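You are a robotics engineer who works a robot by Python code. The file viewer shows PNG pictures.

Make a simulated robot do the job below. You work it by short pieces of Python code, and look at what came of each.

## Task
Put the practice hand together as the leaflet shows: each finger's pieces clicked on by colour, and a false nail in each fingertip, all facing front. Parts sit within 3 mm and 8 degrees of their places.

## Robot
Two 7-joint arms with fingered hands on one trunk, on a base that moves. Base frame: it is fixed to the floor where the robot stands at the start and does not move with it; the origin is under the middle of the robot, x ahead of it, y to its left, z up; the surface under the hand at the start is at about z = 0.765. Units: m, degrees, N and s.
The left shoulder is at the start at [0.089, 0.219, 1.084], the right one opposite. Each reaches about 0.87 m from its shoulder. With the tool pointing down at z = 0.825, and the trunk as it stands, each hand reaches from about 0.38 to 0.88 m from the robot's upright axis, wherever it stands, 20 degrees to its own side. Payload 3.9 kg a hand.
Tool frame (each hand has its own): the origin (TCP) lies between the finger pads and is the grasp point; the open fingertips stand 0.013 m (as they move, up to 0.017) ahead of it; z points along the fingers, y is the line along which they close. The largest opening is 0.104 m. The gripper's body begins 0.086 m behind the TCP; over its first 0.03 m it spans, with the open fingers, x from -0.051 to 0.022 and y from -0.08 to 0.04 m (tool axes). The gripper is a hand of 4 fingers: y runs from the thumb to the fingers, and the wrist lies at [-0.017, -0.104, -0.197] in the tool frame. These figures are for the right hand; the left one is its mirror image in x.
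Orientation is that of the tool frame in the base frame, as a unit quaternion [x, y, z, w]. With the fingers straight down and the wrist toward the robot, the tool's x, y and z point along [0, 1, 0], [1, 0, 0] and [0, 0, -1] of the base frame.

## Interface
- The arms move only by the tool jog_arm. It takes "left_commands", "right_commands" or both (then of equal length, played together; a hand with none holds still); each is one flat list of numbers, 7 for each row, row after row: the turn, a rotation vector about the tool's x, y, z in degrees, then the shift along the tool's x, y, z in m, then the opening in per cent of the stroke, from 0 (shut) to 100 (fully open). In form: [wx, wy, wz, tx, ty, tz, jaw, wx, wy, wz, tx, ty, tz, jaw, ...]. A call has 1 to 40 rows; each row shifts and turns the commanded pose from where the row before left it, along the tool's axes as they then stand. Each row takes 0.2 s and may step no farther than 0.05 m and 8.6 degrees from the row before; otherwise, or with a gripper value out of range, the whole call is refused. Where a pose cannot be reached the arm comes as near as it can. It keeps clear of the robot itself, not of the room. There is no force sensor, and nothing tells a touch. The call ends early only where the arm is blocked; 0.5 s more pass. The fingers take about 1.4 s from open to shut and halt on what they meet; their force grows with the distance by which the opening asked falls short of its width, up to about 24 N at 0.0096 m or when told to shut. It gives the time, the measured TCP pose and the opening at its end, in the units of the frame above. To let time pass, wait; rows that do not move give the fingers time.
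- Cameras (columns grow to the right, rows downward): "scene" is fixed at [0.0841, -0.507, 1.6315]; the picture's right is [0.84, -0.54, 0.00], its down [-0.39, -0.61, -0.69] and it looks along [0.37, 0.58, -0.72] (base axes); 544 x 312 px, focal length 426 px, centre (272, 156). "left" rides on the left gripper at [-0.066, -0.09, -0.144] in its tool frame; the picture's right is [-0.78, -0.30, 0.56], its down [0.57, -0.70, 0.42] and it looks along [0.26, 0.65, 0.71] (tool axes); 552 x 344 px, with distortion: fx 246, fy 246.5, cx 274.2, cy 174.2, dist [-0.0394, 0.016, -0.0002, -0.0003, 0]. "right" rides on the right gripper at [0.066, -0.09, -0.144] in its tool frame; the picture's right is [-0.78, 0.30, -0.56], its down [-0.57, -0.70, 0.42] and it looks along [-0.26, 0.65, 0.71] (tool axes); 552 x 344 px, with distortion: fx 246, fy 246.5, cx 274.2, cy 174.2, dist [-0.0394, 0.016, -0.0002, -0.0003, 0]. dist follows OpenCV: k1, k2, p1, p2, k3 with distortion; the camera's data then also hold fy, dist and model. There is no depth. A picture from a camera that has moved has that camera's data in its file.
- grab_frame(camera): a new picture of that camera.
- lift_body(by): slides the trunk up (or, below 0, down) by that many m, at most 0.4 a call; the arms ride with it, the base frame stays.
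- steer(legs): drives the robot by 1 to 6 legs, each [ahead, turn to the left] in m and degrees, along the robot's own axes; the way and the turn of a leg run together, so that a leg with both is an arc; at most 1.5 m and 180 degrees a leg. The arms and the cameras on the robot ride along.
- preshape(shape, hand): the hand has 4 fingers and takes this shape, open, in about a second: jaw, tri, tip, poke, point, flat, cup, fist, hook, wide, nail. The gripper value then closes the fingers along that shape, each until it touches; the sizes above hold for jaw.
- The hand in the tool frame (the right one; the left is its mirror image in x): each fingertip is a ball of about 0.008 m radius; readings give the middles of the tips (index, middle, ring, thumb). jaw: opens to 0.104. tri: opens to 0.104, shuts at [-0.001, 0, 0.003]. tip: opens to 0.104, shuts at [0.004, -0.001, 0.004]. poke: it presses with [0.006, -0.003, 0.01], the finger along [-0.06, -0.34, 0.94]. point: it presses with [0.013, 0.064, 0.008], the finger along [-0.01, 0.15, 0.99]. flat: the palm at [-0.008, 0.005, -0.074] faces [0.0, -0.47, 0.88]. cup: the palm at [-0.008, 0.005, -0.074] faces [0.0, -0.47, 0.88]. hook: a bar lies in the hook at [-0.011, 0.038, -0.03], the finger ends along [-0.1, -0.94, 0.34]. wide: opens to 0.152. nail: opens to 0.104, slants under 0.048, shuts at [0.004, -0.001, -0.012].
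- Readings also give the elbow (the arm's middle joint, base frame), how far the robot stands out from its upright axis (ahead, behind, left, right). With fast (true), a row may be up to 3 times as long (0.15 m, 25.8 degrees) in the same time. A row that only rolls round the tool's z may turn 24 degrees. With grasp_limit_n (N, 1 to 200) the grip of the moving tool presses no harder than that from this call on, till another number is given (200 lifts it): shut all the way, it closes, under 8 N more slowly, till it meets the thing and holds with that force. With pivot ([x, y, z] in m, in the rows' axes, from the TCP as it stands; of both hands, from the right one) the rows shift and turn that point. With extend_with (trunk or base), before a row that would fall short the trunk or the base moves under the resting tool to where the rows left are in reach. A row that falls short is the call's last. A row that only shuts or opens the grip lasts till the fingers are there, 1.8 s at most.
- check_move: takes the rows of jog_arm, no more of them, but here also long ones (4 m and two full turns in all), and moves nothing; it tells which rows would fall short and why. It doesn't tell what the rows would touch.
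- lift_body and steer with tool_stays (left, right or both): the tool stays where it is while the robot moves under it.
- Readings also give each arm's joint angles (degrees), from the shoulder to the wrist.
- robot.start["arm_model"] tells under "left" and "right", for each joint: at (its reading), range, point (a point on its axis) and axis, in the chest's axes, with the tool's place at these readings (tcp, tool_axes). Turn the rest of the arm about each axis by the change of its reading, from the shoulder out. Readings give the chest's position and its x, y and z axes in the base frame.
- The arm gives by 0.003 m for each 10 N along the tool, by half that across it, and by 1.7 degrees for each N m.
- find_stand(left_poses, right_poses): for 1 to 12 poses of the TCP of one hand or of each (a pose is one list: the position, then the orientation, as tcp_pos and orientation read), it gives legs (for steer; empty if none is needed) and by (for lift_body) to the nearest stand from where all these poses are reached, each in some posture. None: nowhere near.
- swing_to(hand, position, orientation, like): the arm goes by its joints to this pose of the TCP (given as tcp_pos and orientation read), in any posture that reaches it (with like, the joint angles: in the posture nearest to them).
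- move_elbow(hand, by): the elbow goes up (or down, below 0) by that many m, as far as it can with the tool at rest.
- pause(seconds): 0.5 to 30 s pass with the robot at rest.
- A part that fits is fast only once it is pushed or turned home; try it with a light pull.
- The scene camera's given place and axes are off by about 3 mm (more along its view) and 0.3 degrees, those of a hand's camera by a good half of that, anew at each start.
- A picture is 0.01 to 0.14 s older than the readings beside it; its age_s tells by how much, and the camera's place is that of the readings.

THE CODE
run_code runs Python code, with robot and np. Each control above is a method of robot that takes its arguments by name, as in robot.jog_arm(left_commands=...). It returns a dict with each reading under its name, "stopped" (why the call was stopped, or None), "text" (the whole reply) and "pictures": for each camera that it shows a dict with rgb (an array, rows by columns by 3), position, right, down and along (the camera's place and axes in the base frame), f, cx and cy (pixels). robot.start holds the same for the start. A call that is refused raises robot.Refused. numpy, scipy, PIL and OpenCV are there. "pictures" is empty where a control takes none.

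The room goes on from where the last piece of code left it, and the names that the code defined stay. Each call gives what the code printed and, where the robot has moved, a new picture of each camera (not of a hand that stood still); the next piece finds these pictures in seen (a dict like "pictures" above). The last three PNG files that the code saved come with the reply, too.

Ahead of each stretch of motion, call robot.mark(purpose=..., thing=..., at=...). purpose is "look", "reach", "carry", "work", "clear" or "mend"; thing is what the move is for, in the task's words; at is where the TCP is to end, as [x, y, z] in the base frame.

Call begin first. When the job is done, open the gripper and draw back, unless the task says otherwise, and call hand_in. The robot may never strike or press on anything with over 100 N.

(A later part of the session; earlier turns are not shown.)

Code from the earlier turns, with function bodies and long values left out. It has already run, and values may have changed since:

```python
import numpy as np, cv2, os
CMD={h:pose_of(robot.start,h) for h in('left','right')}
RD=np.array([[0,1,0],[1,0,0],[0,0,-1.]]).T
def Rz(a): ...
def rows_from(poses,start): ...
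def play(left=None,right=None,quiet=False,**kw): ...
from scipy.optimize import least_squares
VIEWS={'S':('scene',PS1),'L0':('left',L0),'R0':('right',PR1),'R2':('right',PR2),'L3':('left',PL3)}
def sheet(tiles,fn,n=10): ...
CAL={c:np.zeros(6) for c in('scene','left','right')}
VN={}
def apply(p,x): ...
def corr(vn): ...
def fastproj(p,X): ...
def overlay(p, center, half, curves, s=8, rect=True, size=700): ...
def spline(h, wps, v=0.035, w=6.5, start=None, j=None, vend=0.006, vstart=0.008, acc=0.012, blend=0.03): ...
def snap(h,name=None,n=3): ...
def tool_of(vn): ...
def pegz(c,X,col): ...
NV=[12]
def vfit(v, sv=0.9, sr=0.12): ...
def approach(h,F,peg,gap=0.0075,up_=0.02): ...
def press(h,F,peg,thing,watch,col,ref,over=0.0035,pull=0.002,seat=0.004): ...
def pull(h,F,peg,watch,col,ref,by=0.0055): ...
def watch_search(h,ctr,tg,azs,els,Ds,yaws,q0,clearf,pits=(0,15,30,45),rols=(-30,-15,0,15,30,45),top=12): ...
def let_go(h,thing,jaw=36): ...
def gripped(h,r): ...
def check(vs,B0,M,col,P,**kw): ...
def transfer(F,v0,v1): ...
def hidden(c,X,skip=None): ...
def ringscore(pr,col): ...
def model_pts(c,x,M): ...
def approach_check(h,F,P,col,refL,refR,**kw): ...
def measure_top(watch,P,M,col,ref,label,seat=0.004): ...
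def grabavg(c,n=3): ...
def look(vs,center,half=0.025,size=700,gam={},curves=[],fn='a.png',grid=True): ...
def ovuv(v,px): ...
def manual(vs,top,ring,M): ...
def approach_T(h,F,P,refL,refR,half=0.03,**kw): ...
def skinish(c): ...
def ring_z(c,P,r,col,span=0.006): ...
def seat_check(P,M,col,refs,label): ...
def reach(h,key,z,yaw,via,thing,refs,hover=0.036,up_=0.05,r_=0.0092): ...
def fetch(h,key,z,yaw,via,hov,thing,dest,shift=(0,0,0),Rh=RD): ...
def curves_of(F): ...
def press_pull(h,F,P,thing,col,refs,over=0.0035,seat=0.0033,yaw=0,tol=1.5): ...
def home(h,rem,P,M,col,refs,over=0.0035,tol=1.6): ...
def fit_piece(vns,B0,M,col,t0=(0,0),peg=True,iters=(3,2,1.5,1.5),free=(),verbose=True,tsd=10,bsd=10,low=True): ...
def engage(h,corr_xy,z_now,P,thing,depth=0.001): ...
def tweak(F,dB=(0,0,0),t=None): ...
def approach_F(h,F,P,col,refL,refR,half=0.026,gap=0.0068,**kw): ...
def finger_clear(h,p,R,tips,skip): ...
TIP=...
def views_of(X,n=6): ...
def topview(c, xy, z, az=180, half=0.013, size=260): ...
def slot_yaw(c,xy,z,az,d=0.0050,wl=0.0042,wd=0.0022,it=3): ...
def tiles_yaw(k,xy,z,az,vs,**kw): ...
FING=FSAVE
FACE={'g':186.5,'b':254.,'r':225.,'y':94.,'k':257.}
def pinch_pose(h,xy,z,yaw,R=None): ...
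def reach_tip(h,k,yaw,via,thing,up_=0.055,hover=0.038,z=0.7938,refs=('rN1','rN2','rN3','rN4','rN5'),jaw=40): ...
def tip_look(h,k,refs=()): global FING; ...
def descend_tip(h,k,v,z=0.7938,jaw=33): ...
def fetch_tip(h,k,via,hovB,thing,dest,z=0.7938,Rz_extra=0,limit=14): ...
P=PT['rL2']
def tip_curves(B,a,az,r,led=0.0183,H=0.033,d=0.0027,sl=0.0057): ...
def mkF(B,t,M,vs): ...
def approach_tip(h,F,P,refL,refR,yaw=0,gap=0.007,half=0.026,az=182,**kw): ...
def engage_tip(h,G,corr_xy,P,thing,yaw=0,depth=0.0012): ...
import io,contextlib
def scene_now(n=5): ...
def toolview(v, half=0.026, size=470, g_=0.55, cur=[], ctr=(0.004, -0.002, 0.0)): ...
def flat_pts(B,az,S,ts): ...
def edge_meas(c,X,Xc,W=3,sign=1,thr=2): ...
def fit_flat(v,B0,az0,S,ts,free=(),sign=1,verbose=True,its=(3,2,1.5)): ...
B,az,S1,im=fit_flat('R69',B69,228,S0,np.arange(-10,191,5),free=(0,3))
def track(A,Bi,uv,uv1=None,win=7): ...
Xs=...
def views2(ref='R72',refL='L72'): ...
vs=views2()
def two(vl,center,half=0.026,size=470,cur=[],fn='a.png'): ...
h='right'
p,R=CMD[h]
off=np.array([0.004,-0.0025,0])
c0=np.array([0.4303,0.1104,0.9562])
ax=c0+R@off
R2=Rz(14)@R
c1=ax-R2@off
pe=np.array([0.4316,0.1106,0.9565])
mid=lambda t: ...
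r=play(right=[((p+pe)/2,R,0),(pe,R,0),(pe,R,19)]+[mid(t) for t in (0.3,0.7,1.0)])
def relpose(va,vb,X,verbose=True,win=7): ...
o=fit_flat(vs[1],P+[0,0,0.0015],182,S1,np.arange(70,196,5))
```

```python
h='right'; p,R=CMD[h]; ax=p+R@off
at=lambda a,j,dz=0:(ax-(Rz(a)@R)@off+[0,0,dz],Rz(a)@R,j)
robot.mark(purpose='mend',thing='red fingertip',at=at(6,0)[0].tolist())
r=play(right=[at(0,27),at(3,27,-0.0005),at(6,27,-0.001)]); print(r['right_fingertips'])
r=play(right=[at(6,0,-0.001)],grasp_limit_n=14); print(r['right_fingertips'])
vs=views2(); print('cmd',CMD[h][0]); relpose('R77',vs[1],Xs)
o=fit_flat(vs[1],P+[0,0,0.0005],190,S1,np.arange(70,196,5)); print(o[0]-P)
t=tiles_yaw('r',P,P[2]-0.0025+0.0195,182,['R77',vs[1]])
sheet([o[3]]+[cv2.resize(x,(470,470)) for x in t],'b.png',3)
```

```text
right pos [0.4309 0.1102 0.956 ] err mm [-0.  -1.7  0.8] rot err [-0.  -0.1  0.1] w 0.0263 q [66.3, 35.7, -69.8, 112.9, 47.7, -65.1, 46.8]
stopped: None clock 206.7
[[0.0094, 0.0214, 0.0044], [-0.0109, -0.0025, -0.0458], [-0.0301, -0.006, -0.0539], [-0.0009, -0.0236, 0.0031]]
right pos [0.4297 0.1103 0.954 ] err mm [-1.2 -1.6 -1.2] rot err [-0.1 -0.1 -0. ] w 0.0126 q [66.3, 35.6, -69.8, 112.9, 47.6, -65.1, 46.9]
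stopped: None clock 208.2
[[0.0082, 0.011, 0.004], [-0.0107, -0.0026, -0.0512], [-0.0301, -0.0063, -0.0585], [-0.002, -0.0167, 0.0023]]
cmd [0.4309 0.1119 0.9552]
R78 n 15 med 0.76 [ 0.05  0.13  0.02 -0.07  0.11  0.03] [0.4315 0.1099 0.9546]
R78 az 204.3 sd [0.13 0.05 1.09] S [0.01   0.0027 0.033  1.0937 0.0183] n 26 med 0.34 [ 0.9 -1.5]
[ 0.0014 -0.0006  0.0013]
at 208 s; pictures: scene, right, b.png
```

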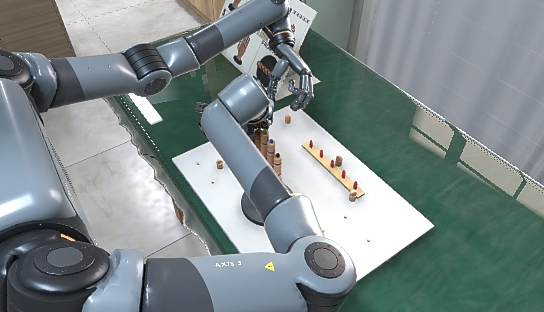

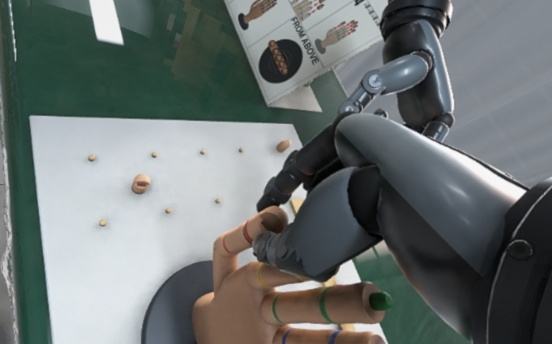

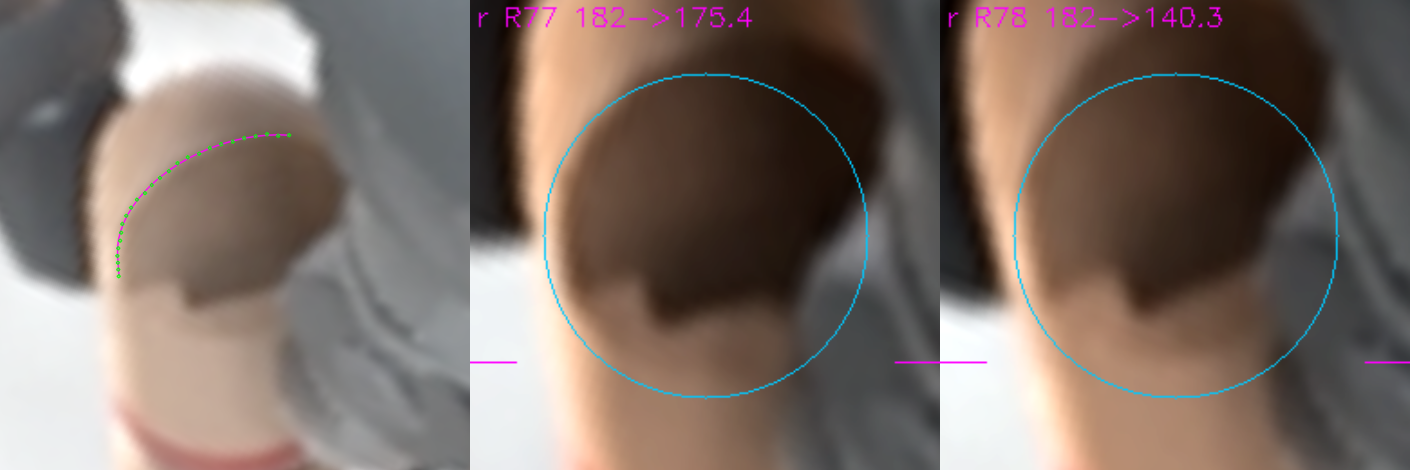

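```python
h='right'; p,R=CMD[h]; ax=p+R@off
at=lambda a,j,dz=0:(ax-(Rz(a)@R)@off+[0,0,dz],Rz(a)@R,j)
robot.mark(purpose='work',thing='red fingertip',at=at(-15,0)[0].tolist())
r=play(right=[at(-5,0,0.0004),at(-11,0,0.0008),at(-15,0,0.001)]); print(r['right_fingertips'])
vs=views2(); print('cmd',CMD[h][0]); relpose('R72',vs[1],Xs)
o=fit_flat(vs[1],P+[0,0,0.0005],188,S1,np.arange(70,196,5)); print(o[0]-P)
t=tiles_yaw('r',P,P[2]-0.0025+0.0195,182,['R76',vs[1]])
sheet([o[3]]+[cv2.resize(x,(470,470)) for x in t],'b.png',3)
two(['R77',vs[1],'L76',vs[0]],P+[0,0,0.008])
```

```text
right pos [0.4305 0.1091 0.9579] err mm [-0.  -1.7  1.7] rot err [ 0.2  0.  -0.3] w 0.0116 q [65.5, 32.5, -70.2, 113.5, 39.3, -75.0, 63.5]
stopped: None clock 209.2
[[0.0082, 0.01, 0.0042], [-0.0109, -0.0011, -0.0575], [-0.0299, -0.0052, -0.0644], [-0.0017, -0.0147, 0.0017]]
cmd [0.4305 0.1108 0.9562]
R79 n 16 med 0.7 [-1.17 -0.71  0.25 -0.04  0.14 -0.19] [0.4324 0.1095 0.9574]
R79 az 167.3 sd [0.1  0.09 1.34] S [0.01   0.0027 0.033  1.0937 0.0183] n 17 med 0.66 [ 2.3 -1.5]
[ 0.001  -0.0024  0.0013]
at 209 s; pictures: scene, right, b.png, a.png
```

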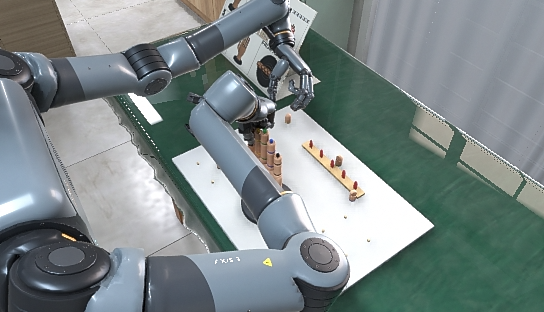

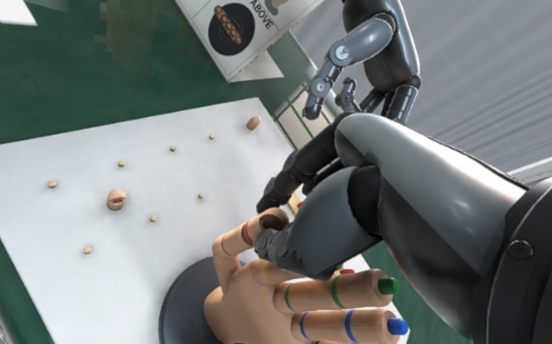

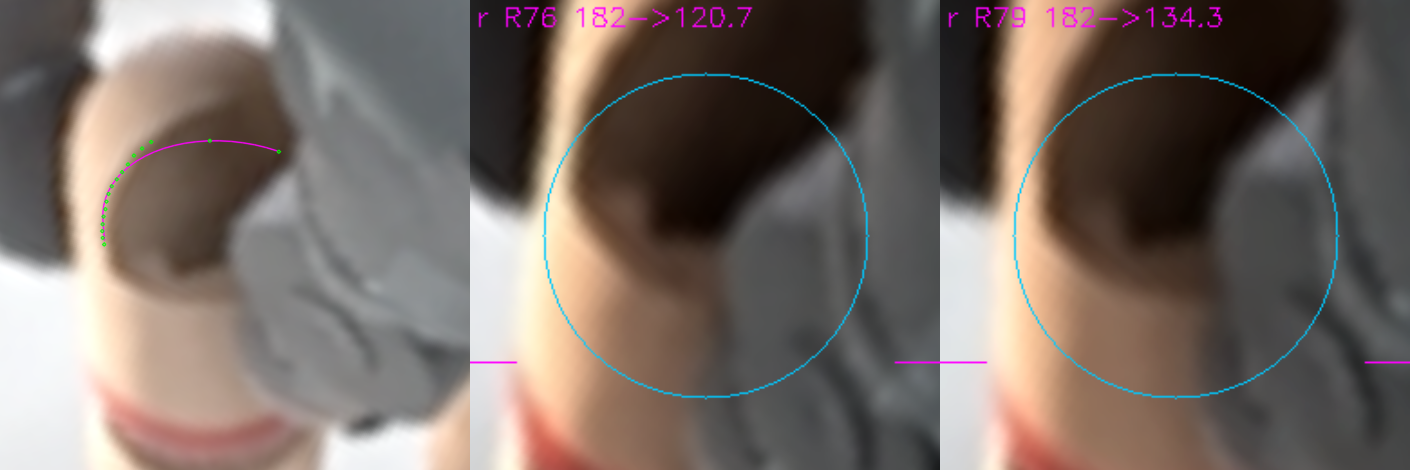

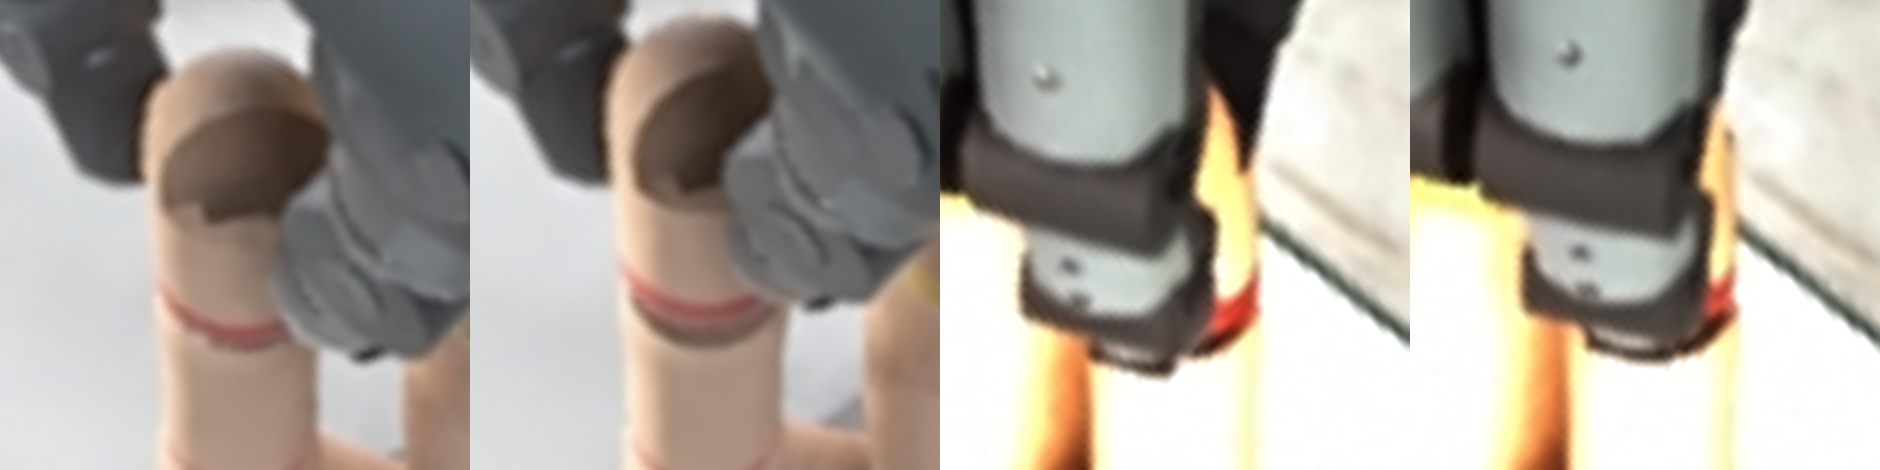

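```python
h='right'; p,R=CMD[h]; ax=p+R@off
at=lambda a,j,dz=0:(ax-(Rz(a)@R)@off+[0,0,dz],Rz(a)@R,j)
robot.mark(purpose='mend',thing='red fingertip',at=at(17,0)[0].tolist())
r=play(right=[at(0,24),at(5,26),at(11,26,-0.001),at(17,26,-0.002)]); print(r['right_fingertips'])
vs=views2(); print('cmd',CMD[h][0]); relpose('R78',vs[1],Xs)
o=fit_flat(vs[1],P+[0,0,0.0005],184,S1,np.arange(0,191,5)); print(o[0]-P)
t=tiles_yaw('r',P,P[2]-0.0025+0.0195,182,['R77',vs[1]])
sheet([o[3]]+[cv2.resize(x,(470,470)) for x in t],'b.png',3)
two(['R77',vs[1],'L76',vs[0]],P+[0,0,0.008])
```

```text
right pos [0.4318 0.1112 0.9547] err mm [ 0.9 -0.9  0.5] rot err [-0.1 -0.2  0.1] w 0.0284 q [65.9, 35.5, -69.2, 112.5, 48.6, -64.5, 44.2]
stopped: None clock 211.2
[[0.0093, 0.0203, 0.0044], [-0.0112, -0.0043, -0.0457], [-0.0299, -0.0073, -0.0538], [0.0002, -0.0223, 0.0021]]
cmd [0.4309 0.1121 0.9542]
R80 n 13 med 0.31 [-0.07  0.51  1.3   0.01  0.15  0.01] [0.4323 0.1108 0.954 ]
R80 az 185.2 sd [0.08 0.07 0.97] S [0.01   0.0027 0.033  1.0937 0.0183] n 30 med 0.27 [1.3 0.7]
[-0.0003 -0.0013  0.0001]
at 211 s; pictures: scene, right, b.png, a.png
```

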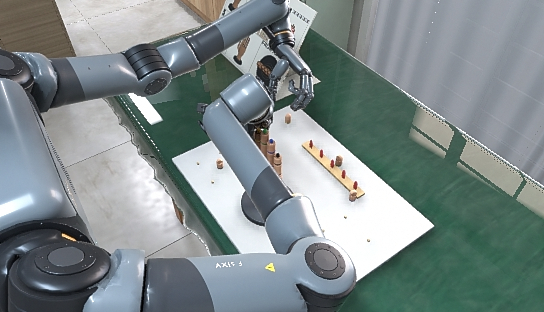

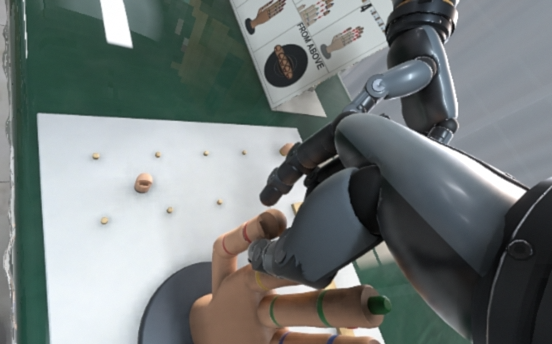

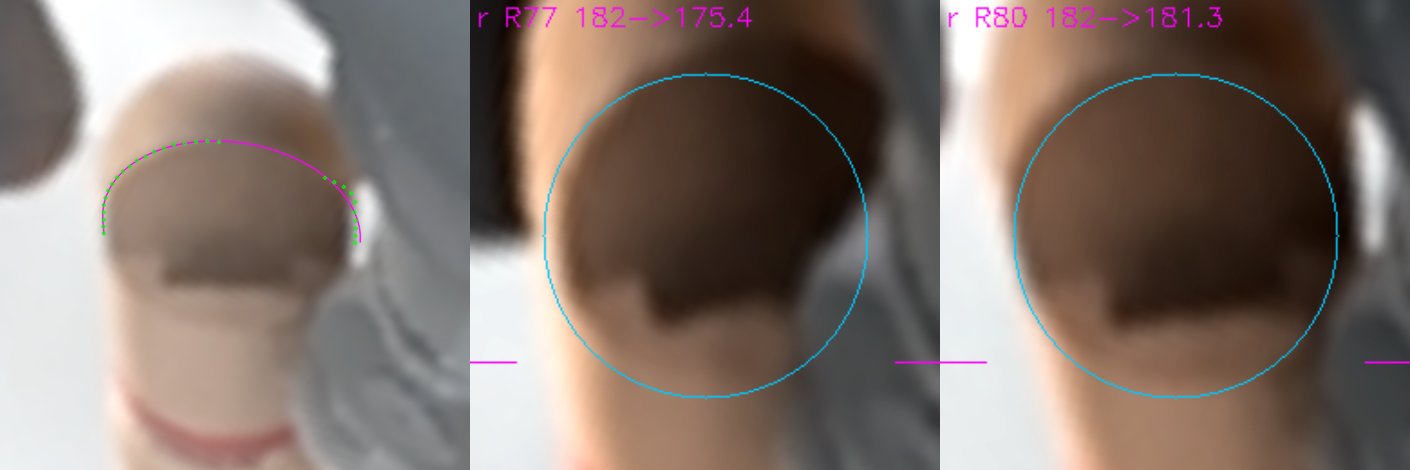

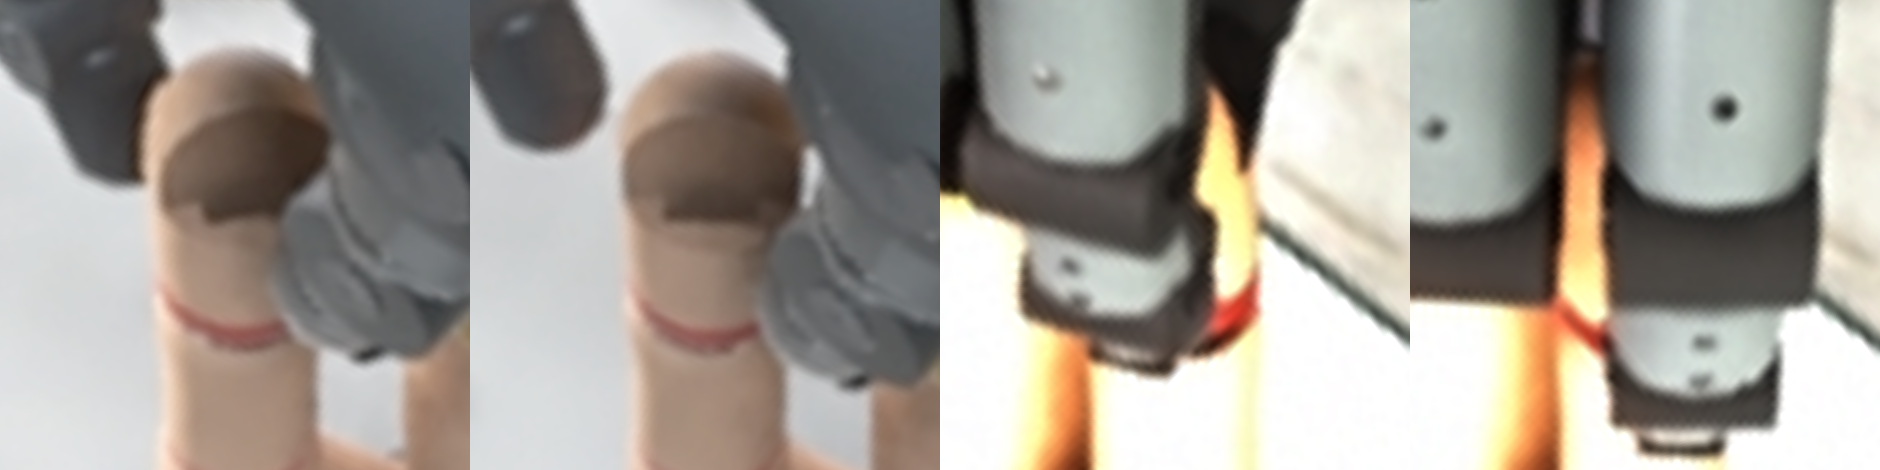

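```python
h='right'; p,R=CMD[h]; ax=p+R@off
at=lambda a,j,dz=0:(ax-(Rz(a)@R)@off+[0,0,dz],Rz(a)@R,j)
robot.mark(purpose='work',thing='red fingertip',at=at(-9,0)[0].tolist())
r=play(right=[at(0,0)],grasp_limit_n=9); print(r['right_fingertips'])
vs=views2(); print('cmd',CMD[h][0]); relpose('R80',vs[1],Xs)
o=fit_flat(vs[1],P+[0,0,0.0005],192,S1,np.arange(70,196,5)); print(o[0]-P)
t=tiles_yaw('r',P,P[2]-0.0025+0.0195,182,['R80',vs[1]])
sheet([o[3]]+[cv2.resize(x,(470,470)) for x in t],'b.png',3)
two(['R80',vs[1],'L80',vs[0]],P+[0,0,0.008])
```

```text
right pos [0.4314 0.1112 0.9548] err mm [ 0.5 -0.9  0.6] rot err [-0.1 -0.1 -0.2] w 0.0158 q [65.8, 35.5, -69.2, 112.5, 48.6, -64.5, 44.4]
stopped: None clock 212.6
[[0.0075, 0.0092, 0.0035], [-0.011, -0.0031, -0.0481], [-0.03, -0.0067, -0.0557], [-0.0015, -0.0196, 0.0019]]
cmd [0.4309 0.1121 0.9542]
R81 n 14 med 0.28 [-0.09  0.44  1.39  0.01  0.14  0.03] [0.4322 0.111  0.9538]
R81 az 217.8 sd [0.28 0.11 2.  ] S [0.01   0.0027 0.033  1.0937 0.0183] n 22 med 0.38 [-2.3  1. ]
[-0.0013  0.0021 -0.0001]
at 213 s; pictures: scene, right, b.png, a.png
```

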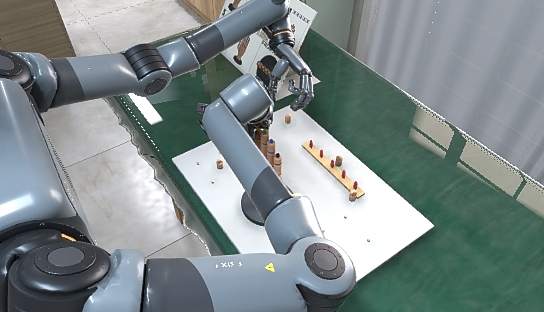

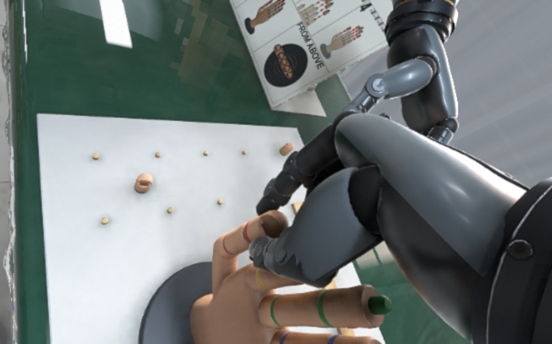

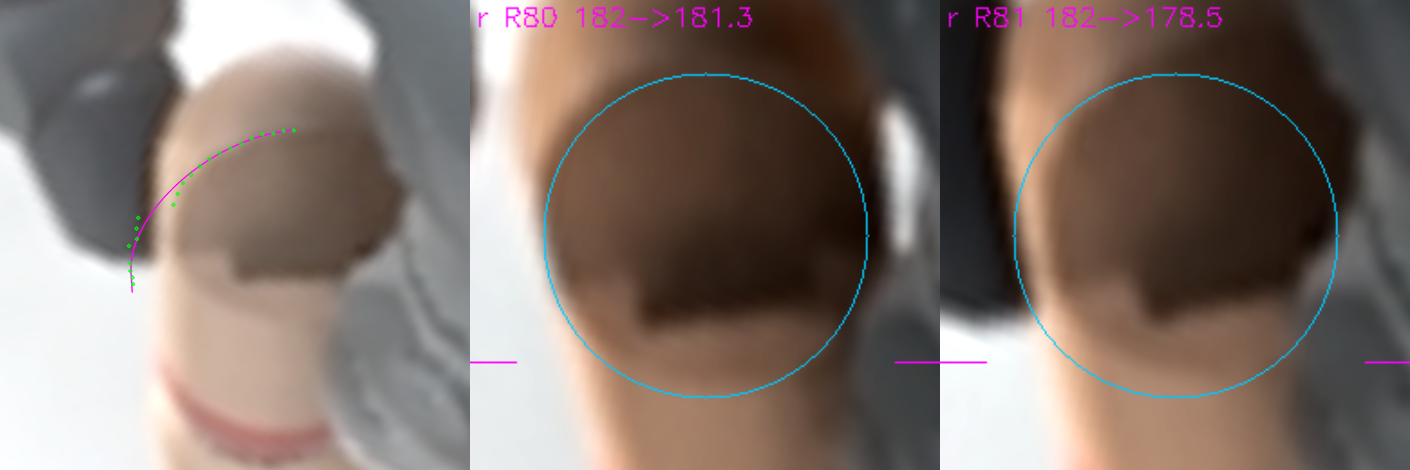

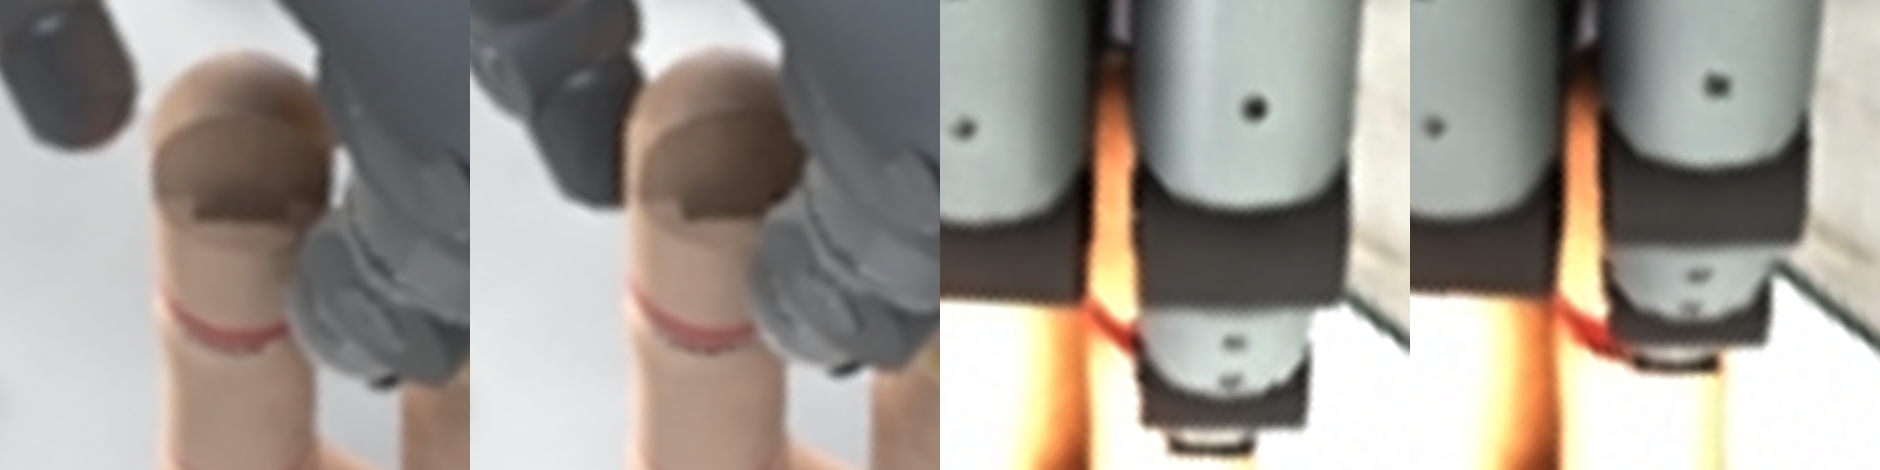

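```python
h='right'; p,R=CMD[h]; off2=np.array([0.003,-0.005,0]); ax=p+R@off2
at=lambda a,j,dz=0:(ax-(Rz(a)@R)@off2+[0,0,dz],Rz(a)@R,j)
r=play(right=[at(-3,0),at(-8,0),at(-11,0)]); print(r['right_fingertips'])
vs=views2(); print('cmd',CMD[h][0]); relpose('R77',vs[1],Xs)
o=fit_flat(vs[1],P+[0,-0.001,0.0005],184,S1,np.arange(70,196,5),its=(1.5,1.5,1.5)); print(o[0]-P)
t=tiles_yaw('r',P,P[2]-0.0025+0.0195,182,['R81',vs[1]])
sheet([o[3]]+[cv2.resize(x,(470,470)) for x in t],'b.png',3)
two(['R81',vs[1],'L81',vs[0]],P+[0,0,0.008])
```

```text
right pos [0.4305 0.111  0.9553] err mm [-0.7  0.   1.1] rot err [ 0.1  0.2 -0.2] w 0.0135 q [65.6, 33.9, -70.4, 113.2, 42.1, -70.4, 57.3]
stopped: None clock 213.7
[[0.0075, 0.0092, 0.0035], [-0.0112, -0.0033, -0.057], [-0.0301, -0.0058, -0.0633], [-0.0005, -0.0193, 0.0014]]
cmd [0.4312 0.111  0.9542]
R82 n 14 med 0.85 [1.   1.96 1.31 0.02 0.1  0.05] [0.4323 0.1091 0.9545]
R82 az 225.7 sd [0.64 0.38 3.55] S [0.01   0.0027 0.033  1.0937 0.0183] n 19 med 0.49 [-5.9  1.5]
[-0.0014  0.0049 -0.0003]
at 214 s; pictures: scene, right, b.png, a.png
```

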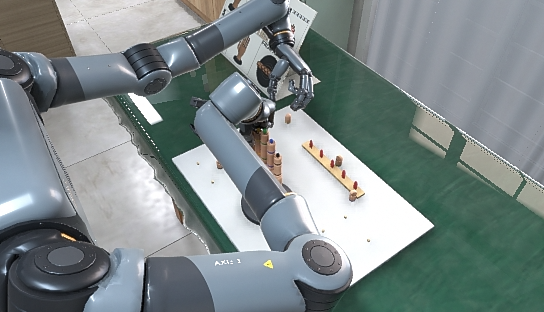

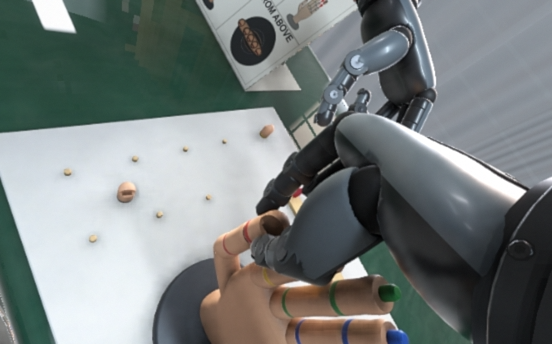

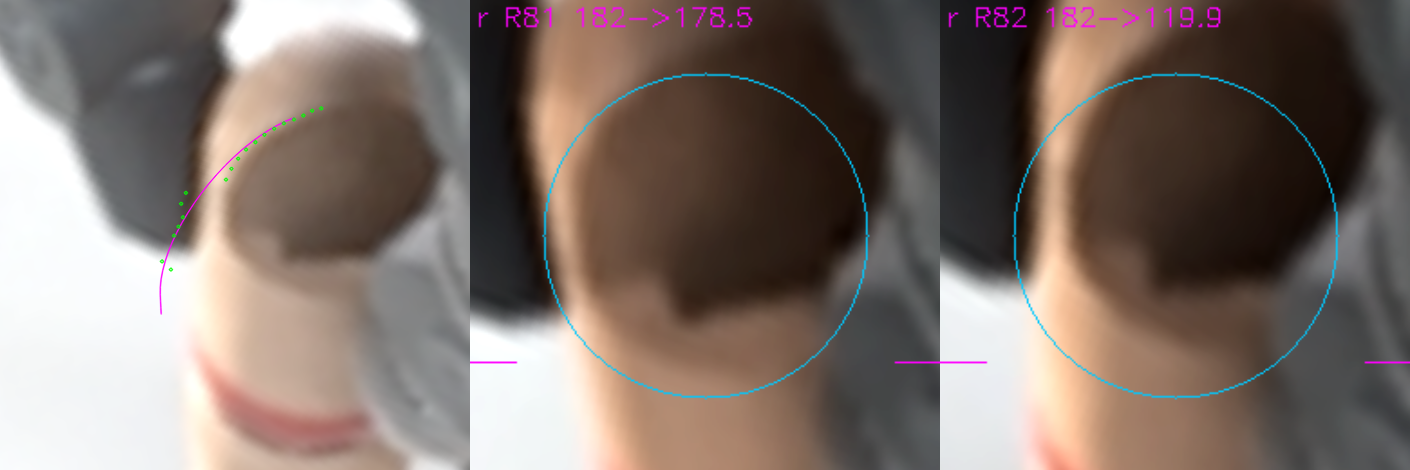

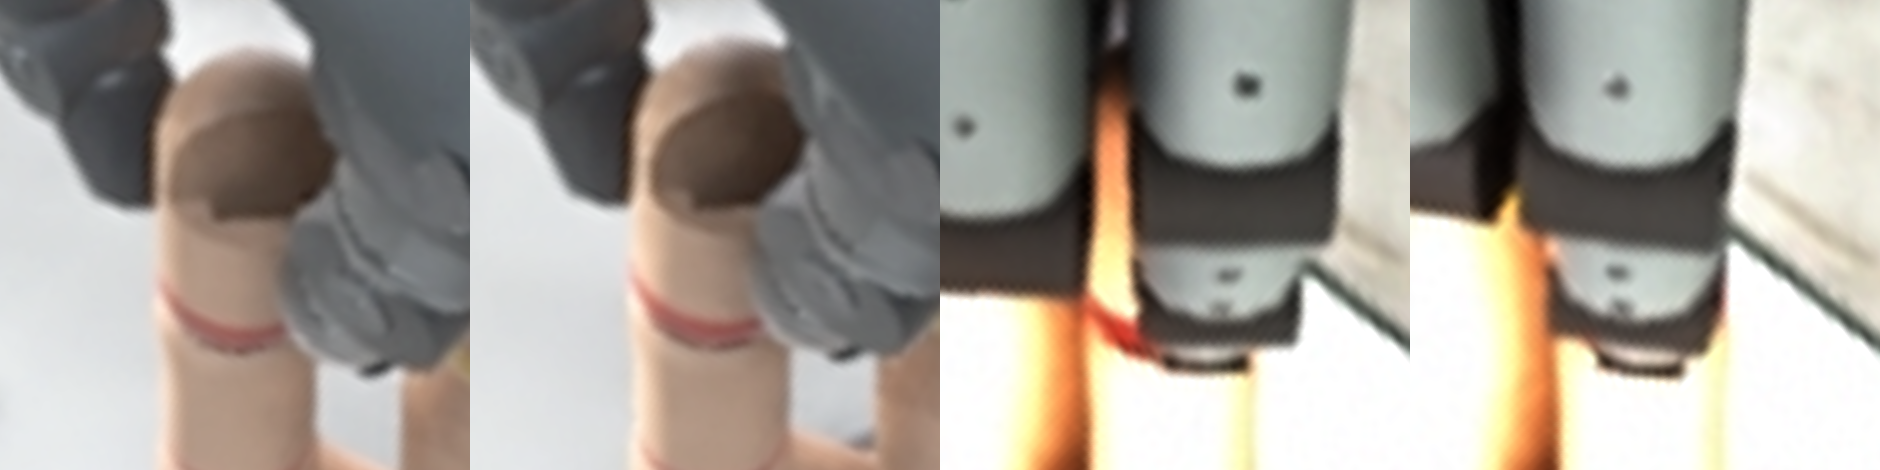

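```python
h='right'; p,R=CMD[h]; ax=p+R@off2+[-0.0003,0.0009,0]
at=lambda a,j,dz=0:(ax-(Rz(a)@R)@off2+[0,0,dz],Rz(a)@R,j)
r=play(right=[at(-2,0,0),at(-2,0,-0.0022),at(-2,0,-0.0044),at(-2,0,-0.0044)],grasp_limit_n=11); print(r['right_fingertips'])
va=views2(); print('cmd',CMD[h][0]); relpose('R82',va[1],Xs)
t=tiles_yaw('r',P,P[2]-0.0025+0.0195,182,['R82',va[1]])
sheet([cv2.resize(x,(470,470)) for x in t],'b.png',2)
two(['R82',va[1],'L82',va[0]],P+[0,0,0.008])
```

```text
right pos [0.4307 0.1111 0.9526] err mm [-0.2 -0.6  2.8] rot err [0.1 0.1 0.1] w 0.0109 q [65.4, 33.3, -70.6, 113.0, 41.0, -71.4, 59.0]
stopped: None clock 214.8
[[0.0077, 0.0077, 0.0035], [-0.0111, -0.0021, -0.0576], [-0.0306, -0.0033, -0.0652], [-0.001, -0.0183, 0.0027]]
cmd [0.4309 0.1117 0.9498]
R83 n 15 med 0.45 [ 0.9   1.23  0.85 -0.02 -0.07  0.11] [0.4324 0.1099 0.9526]
at 215 s; pictures: scene, b.png, a.png
```

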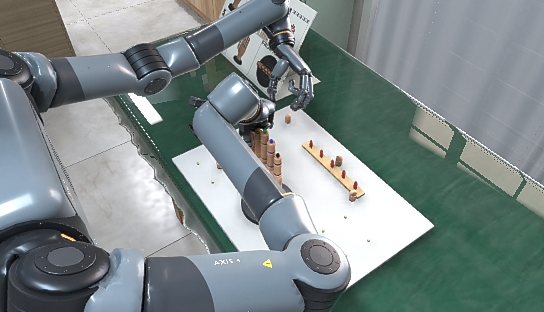

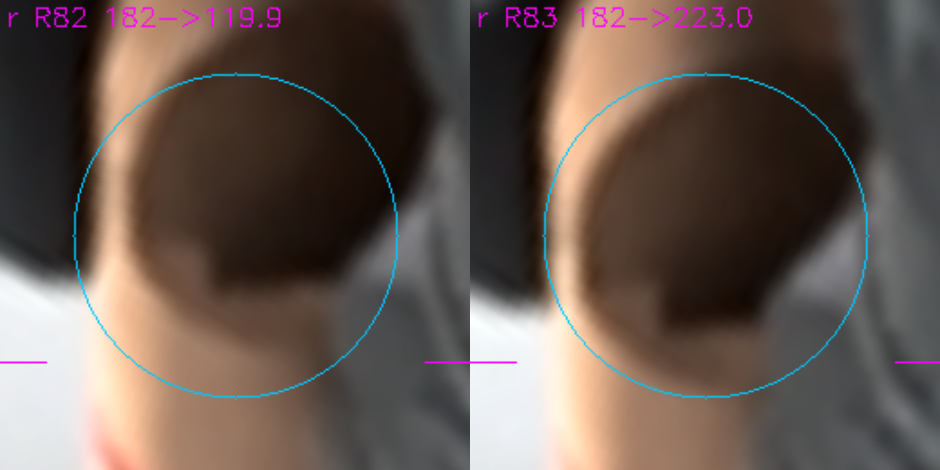

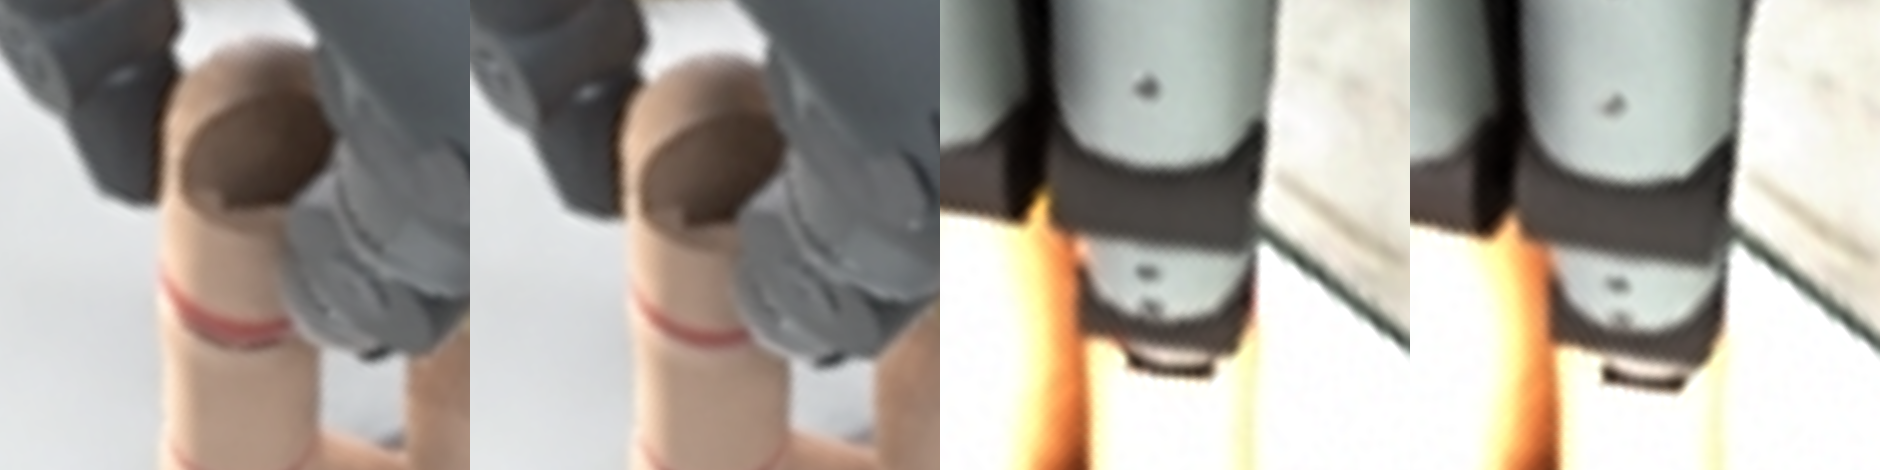

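```python
h='right'; p,R=CMD[h]
r=play(right=[(p-[0,0,0.0012],R,0),(p-[0,0,0.0012],R,0),(p+[0,0,0.002],R,0),(p+[0,0,0.0052],R,0),(p+[0,0,0.0052],R,0)]); print(r['right_fingertips'])
vb=views2(); print('cmd',CMD[h][0]); relpose(va[1],vb[1],Xs)
two([va[1],vb[1],va[0],vb[0]],P+[0,0,0.008])
```

```text
right pos [0.4312 0.1109 0.9537] err mm [ 0.3 -0.8 -1.3] rot err [0.  0.3 0.2] w 0.0103 q [65.5, 33.3, -70.3, 113.1, 41.3, -71.7, 58.9]
stopped: None clock 215.9
[[0.0071, 0.0089, 0.0043], [-0.0111, -0.0021, -0.0576], [-0.0306, -0.0033, -0.0652], [-0.001, -0.0183, 0.0027]]
cmd [0.4309 0.1117 0.955 ]
R84 n 15 med 0.47 [ 0.63  0.97  0.89 -0.03  0.04  0.06] [0.4321 0.1102 0.9538]
at 216 s; pictures: scene, a.png
```

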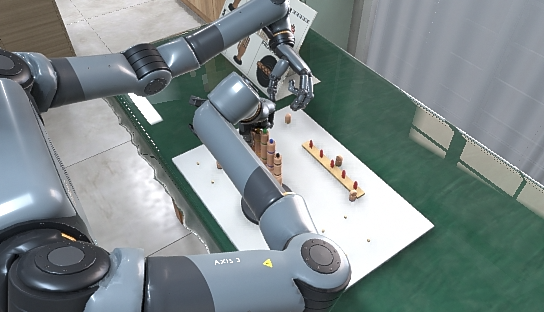

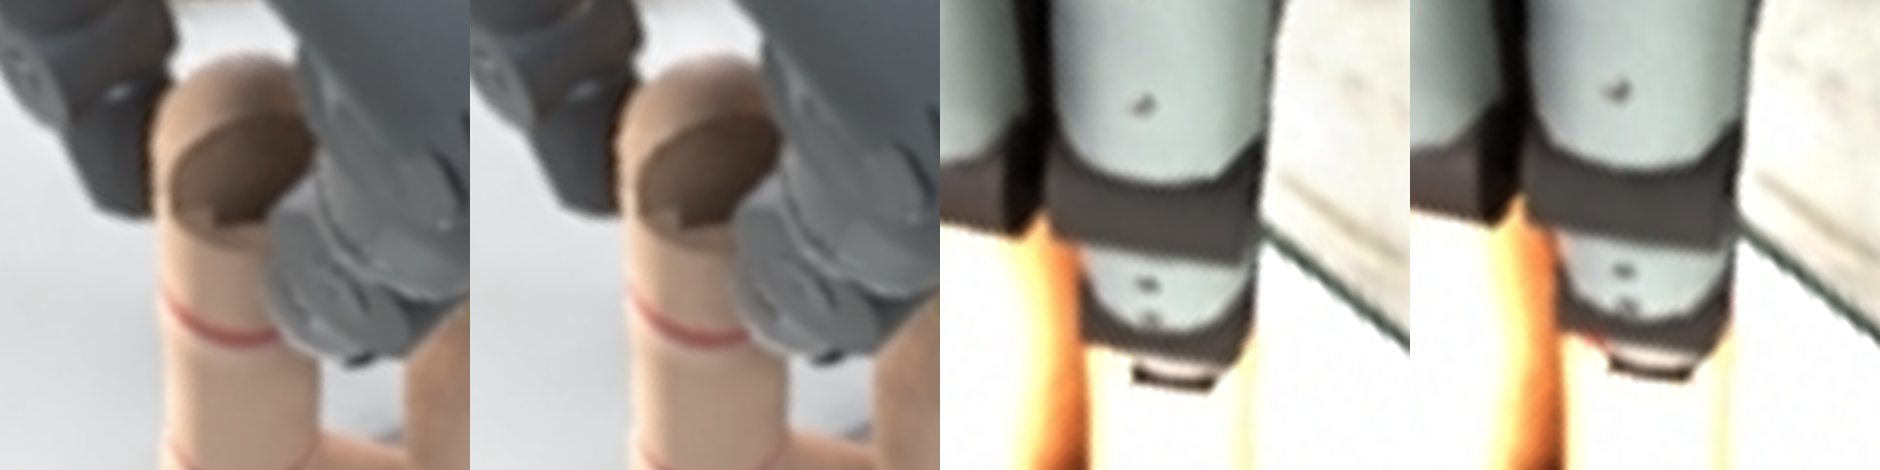

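```python
FING['r']=(np.array([0.4258,0.1097]),0.0102,0.970)
ims=[]
for v in ('R72','R77','R80','R84'):
    c=dict(corr(v)); c['rgb']=(255*np.clip(c['rgb']/200.,0,1)**0.7).astype(np.uint8)
    B=np.r_[TIP['k'],0.7812]
    ims.append(overlay(c,B+[0,0,0.014],0.02,[],size=400))
for v in ('R72','R77','R80','R84'):
    c=dict(corr(v)); c['rgb']=(255*np.clip(c['rgb']/200.,0,1)**0.7).astype(np.uint8)
    ims.append(overlay(c,B+[0,0,0.014],0.02,tip_curves(B,np.array([0,0,1.]),FACE['k'],0.008),size=400))
sheet(ims,'a.png',4)
```

```text
at 216 s; pictures: a.png
```

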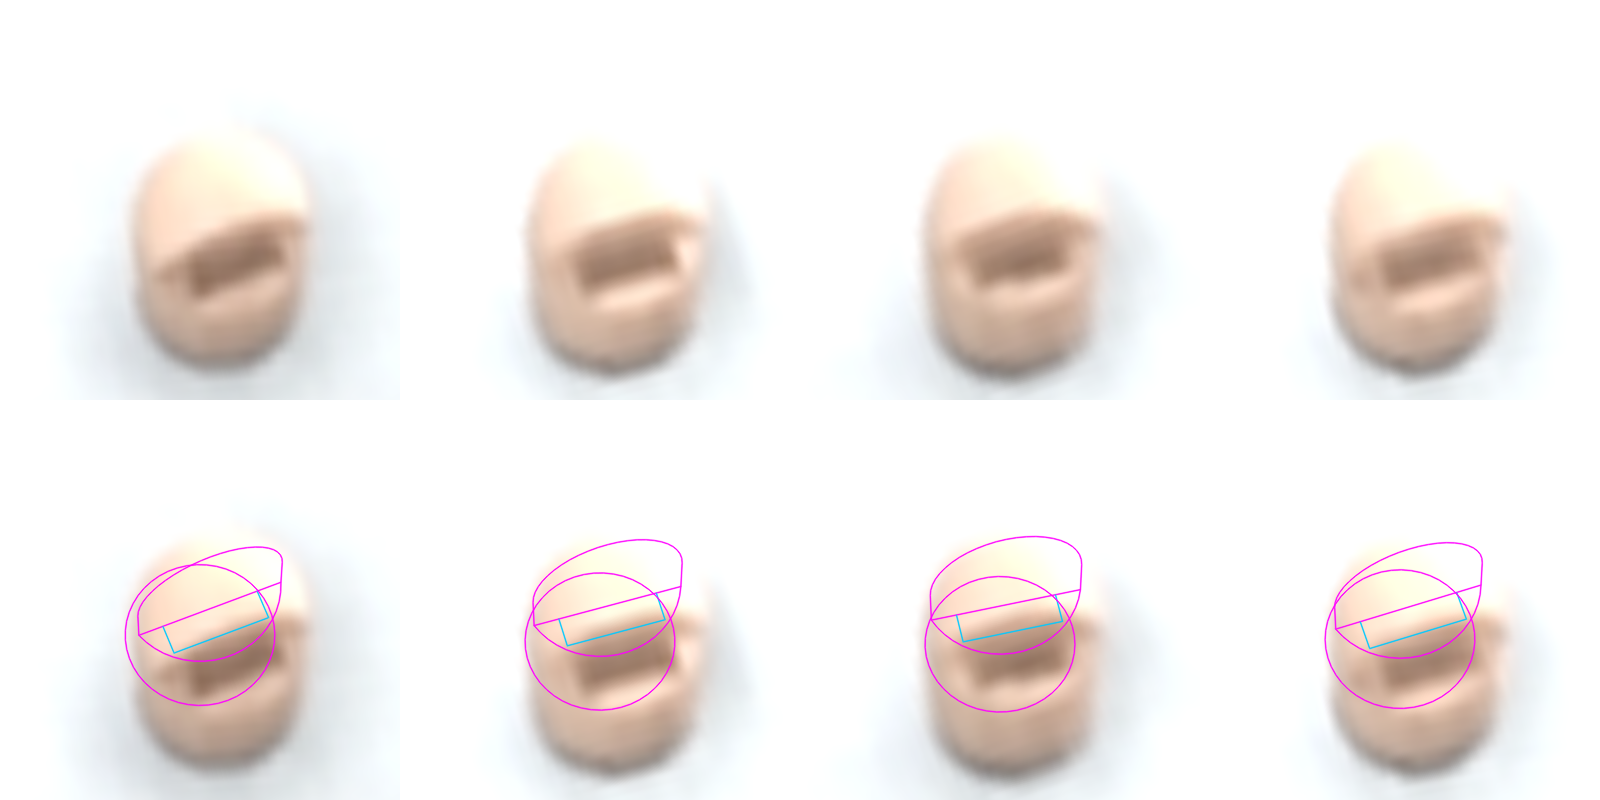

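```python
TIP['k']=np.array([0.3858,0.2146])
h='right'; p,R=CMD[h]
g,Rg=pinch_pose(h,TIP['k'],0.7938,44)
robot.mark(purpose='clear',thing='red fingertip',at=(p+[0,0,0.045]).tolist())
path=spline(h,[(p+[0,0,0.05],Rz(6)@R,28),(np.array([0.385,0.205,0.99]),Rz(44)@RD,36),(g+[0,0,0.04],Rg,36)],start=(p,R),j=20,vstart=0.004,acc=0.008)
print(robot.check_move(right_commands=rows_from(path+[(g,Rg,36)],CMD[h]))['text'])
print(len(path),[np.round(x[0],3).tolist() for x in path])
```

```text
every row is in reach
right fingertips at the last pose, as now bent (base frame): [[0.392, 0.223, 0.793], [0.397, 0.202, 0.854], [0.408, 0.187, 0.862], [0.378, 0.198, 0.794]]
16 [[0.431, 0.112, 0.959], [0.431, 0.112, 0.968], [0.431, 0.112, 0.982], [0.428, 0.117, 0.997], [0.419, 0.135, 1.001], [0.404, 0.166, 0.996], [0.391, 0.193, 0.989], [0.386, 0.206, 0.965], [0.387, 0.208, 0.931], [0.388, 0.21, 0.903], [0.389, 0.211, 0.881], [0.389, 0.212, 0.865], [0.39, 0.212, 0.854], [0.39, 0.212, 0.849], [0.39, 0.213, 0.843], [0.39, 0.213, 0.837]]
at 216 s; pictures: scene
```

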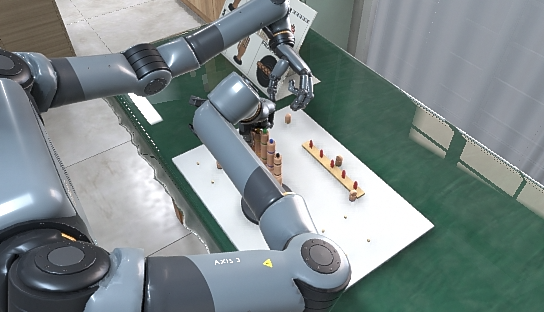

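```python
h='right'; p,R=CMD[h]
r=play(right=[(p,R,20)]+path[:4],quiet=True) if False else None
robot.mark(purpose='reach',thing='black fingertip',at=g.tolist())
path=spline(h,[(p+[0,0,0.048],Rz(6)@R,28),(np.array([0.385,0.195,0.975]),Rz(44)@RD,36),(g+[0,0,0.04],Rg,36)],start=(p,R),j=20,vstart=0.004,acc=0.008)
r=play(right=[(p,R,20)]+path); print(r['right_elbow'],r['left_elbow'])
v,Fx=tip_look(h,'k',refs=())
```

```text
right pos [0.3909 0.211  0.837 ] err mm [ 0.7 -2.   0.2] rot err [-0.2  0.2 -0.2] w 0.0353 q [62.6, 14.4, -83.7, 93.7, 30.4, -59.5, 60.1]
stopped: None clock 220.3
[0.2641, -0.2152, 1.0643] [0.2694, 0.2867, 1.0952]
right tcp by camera [0.392  0.2113 0.8371] err mm [ 1.8 -1.7  0.3] rot [-0.07  0.1  -0.27]
bottom [0.3868 0.2161 0.7812] tilt [-0. -0.] {} n 30 pegs 0 med 0.84
known [0.3858 0.2146] in tool [ 0.0071 -0.0003  0.0559]
at 220 s; pictures: scene, right, a.png
```

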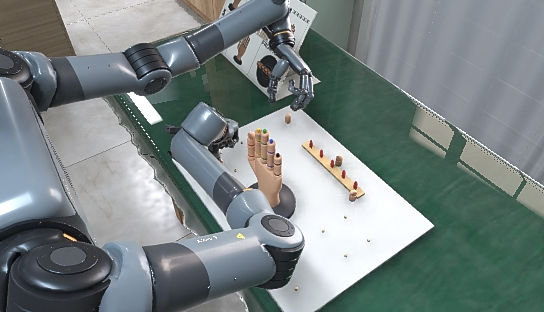

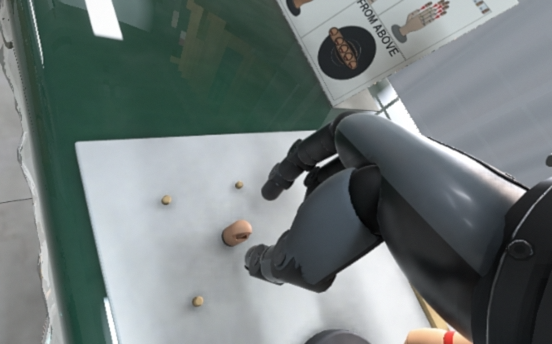

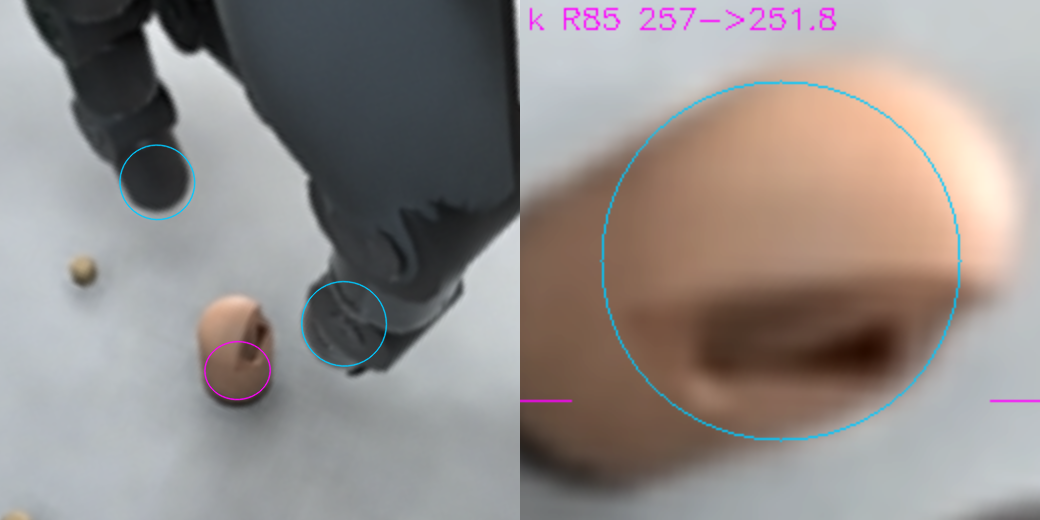

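```python
TIP['k']=np.array([0.3870,0.2160])
v=descend_tip('right','k',v,z=0.7935,jaw=30)
```

```text
right pos [0.3895 0.215  0.7977] err mm [-0.4 -0.7  1.2] rot err [-0.   0.3 -0.2] w 0.0312 q [59.5, 11.9, -86.1, 88.3, 26.8, -55.6, 60.6]
stopped: None clock 221.9
[[0.0092, 0.023, 0.0054], [-0.0121, -0.0029, -0.0466], [-0.0297, -0.0073, -0.054], [-0.0002, -0.025, 0.0042]]
right tcp by camera [0.3893 0.214  0.7979] err mm [-0.6 -1.7  1.4] rot [ 0.03  0.09 -0.17]
in tool [ 0.003  -0.0003  0.0129]
at 222 s; pictures: scene, right, a.png
```

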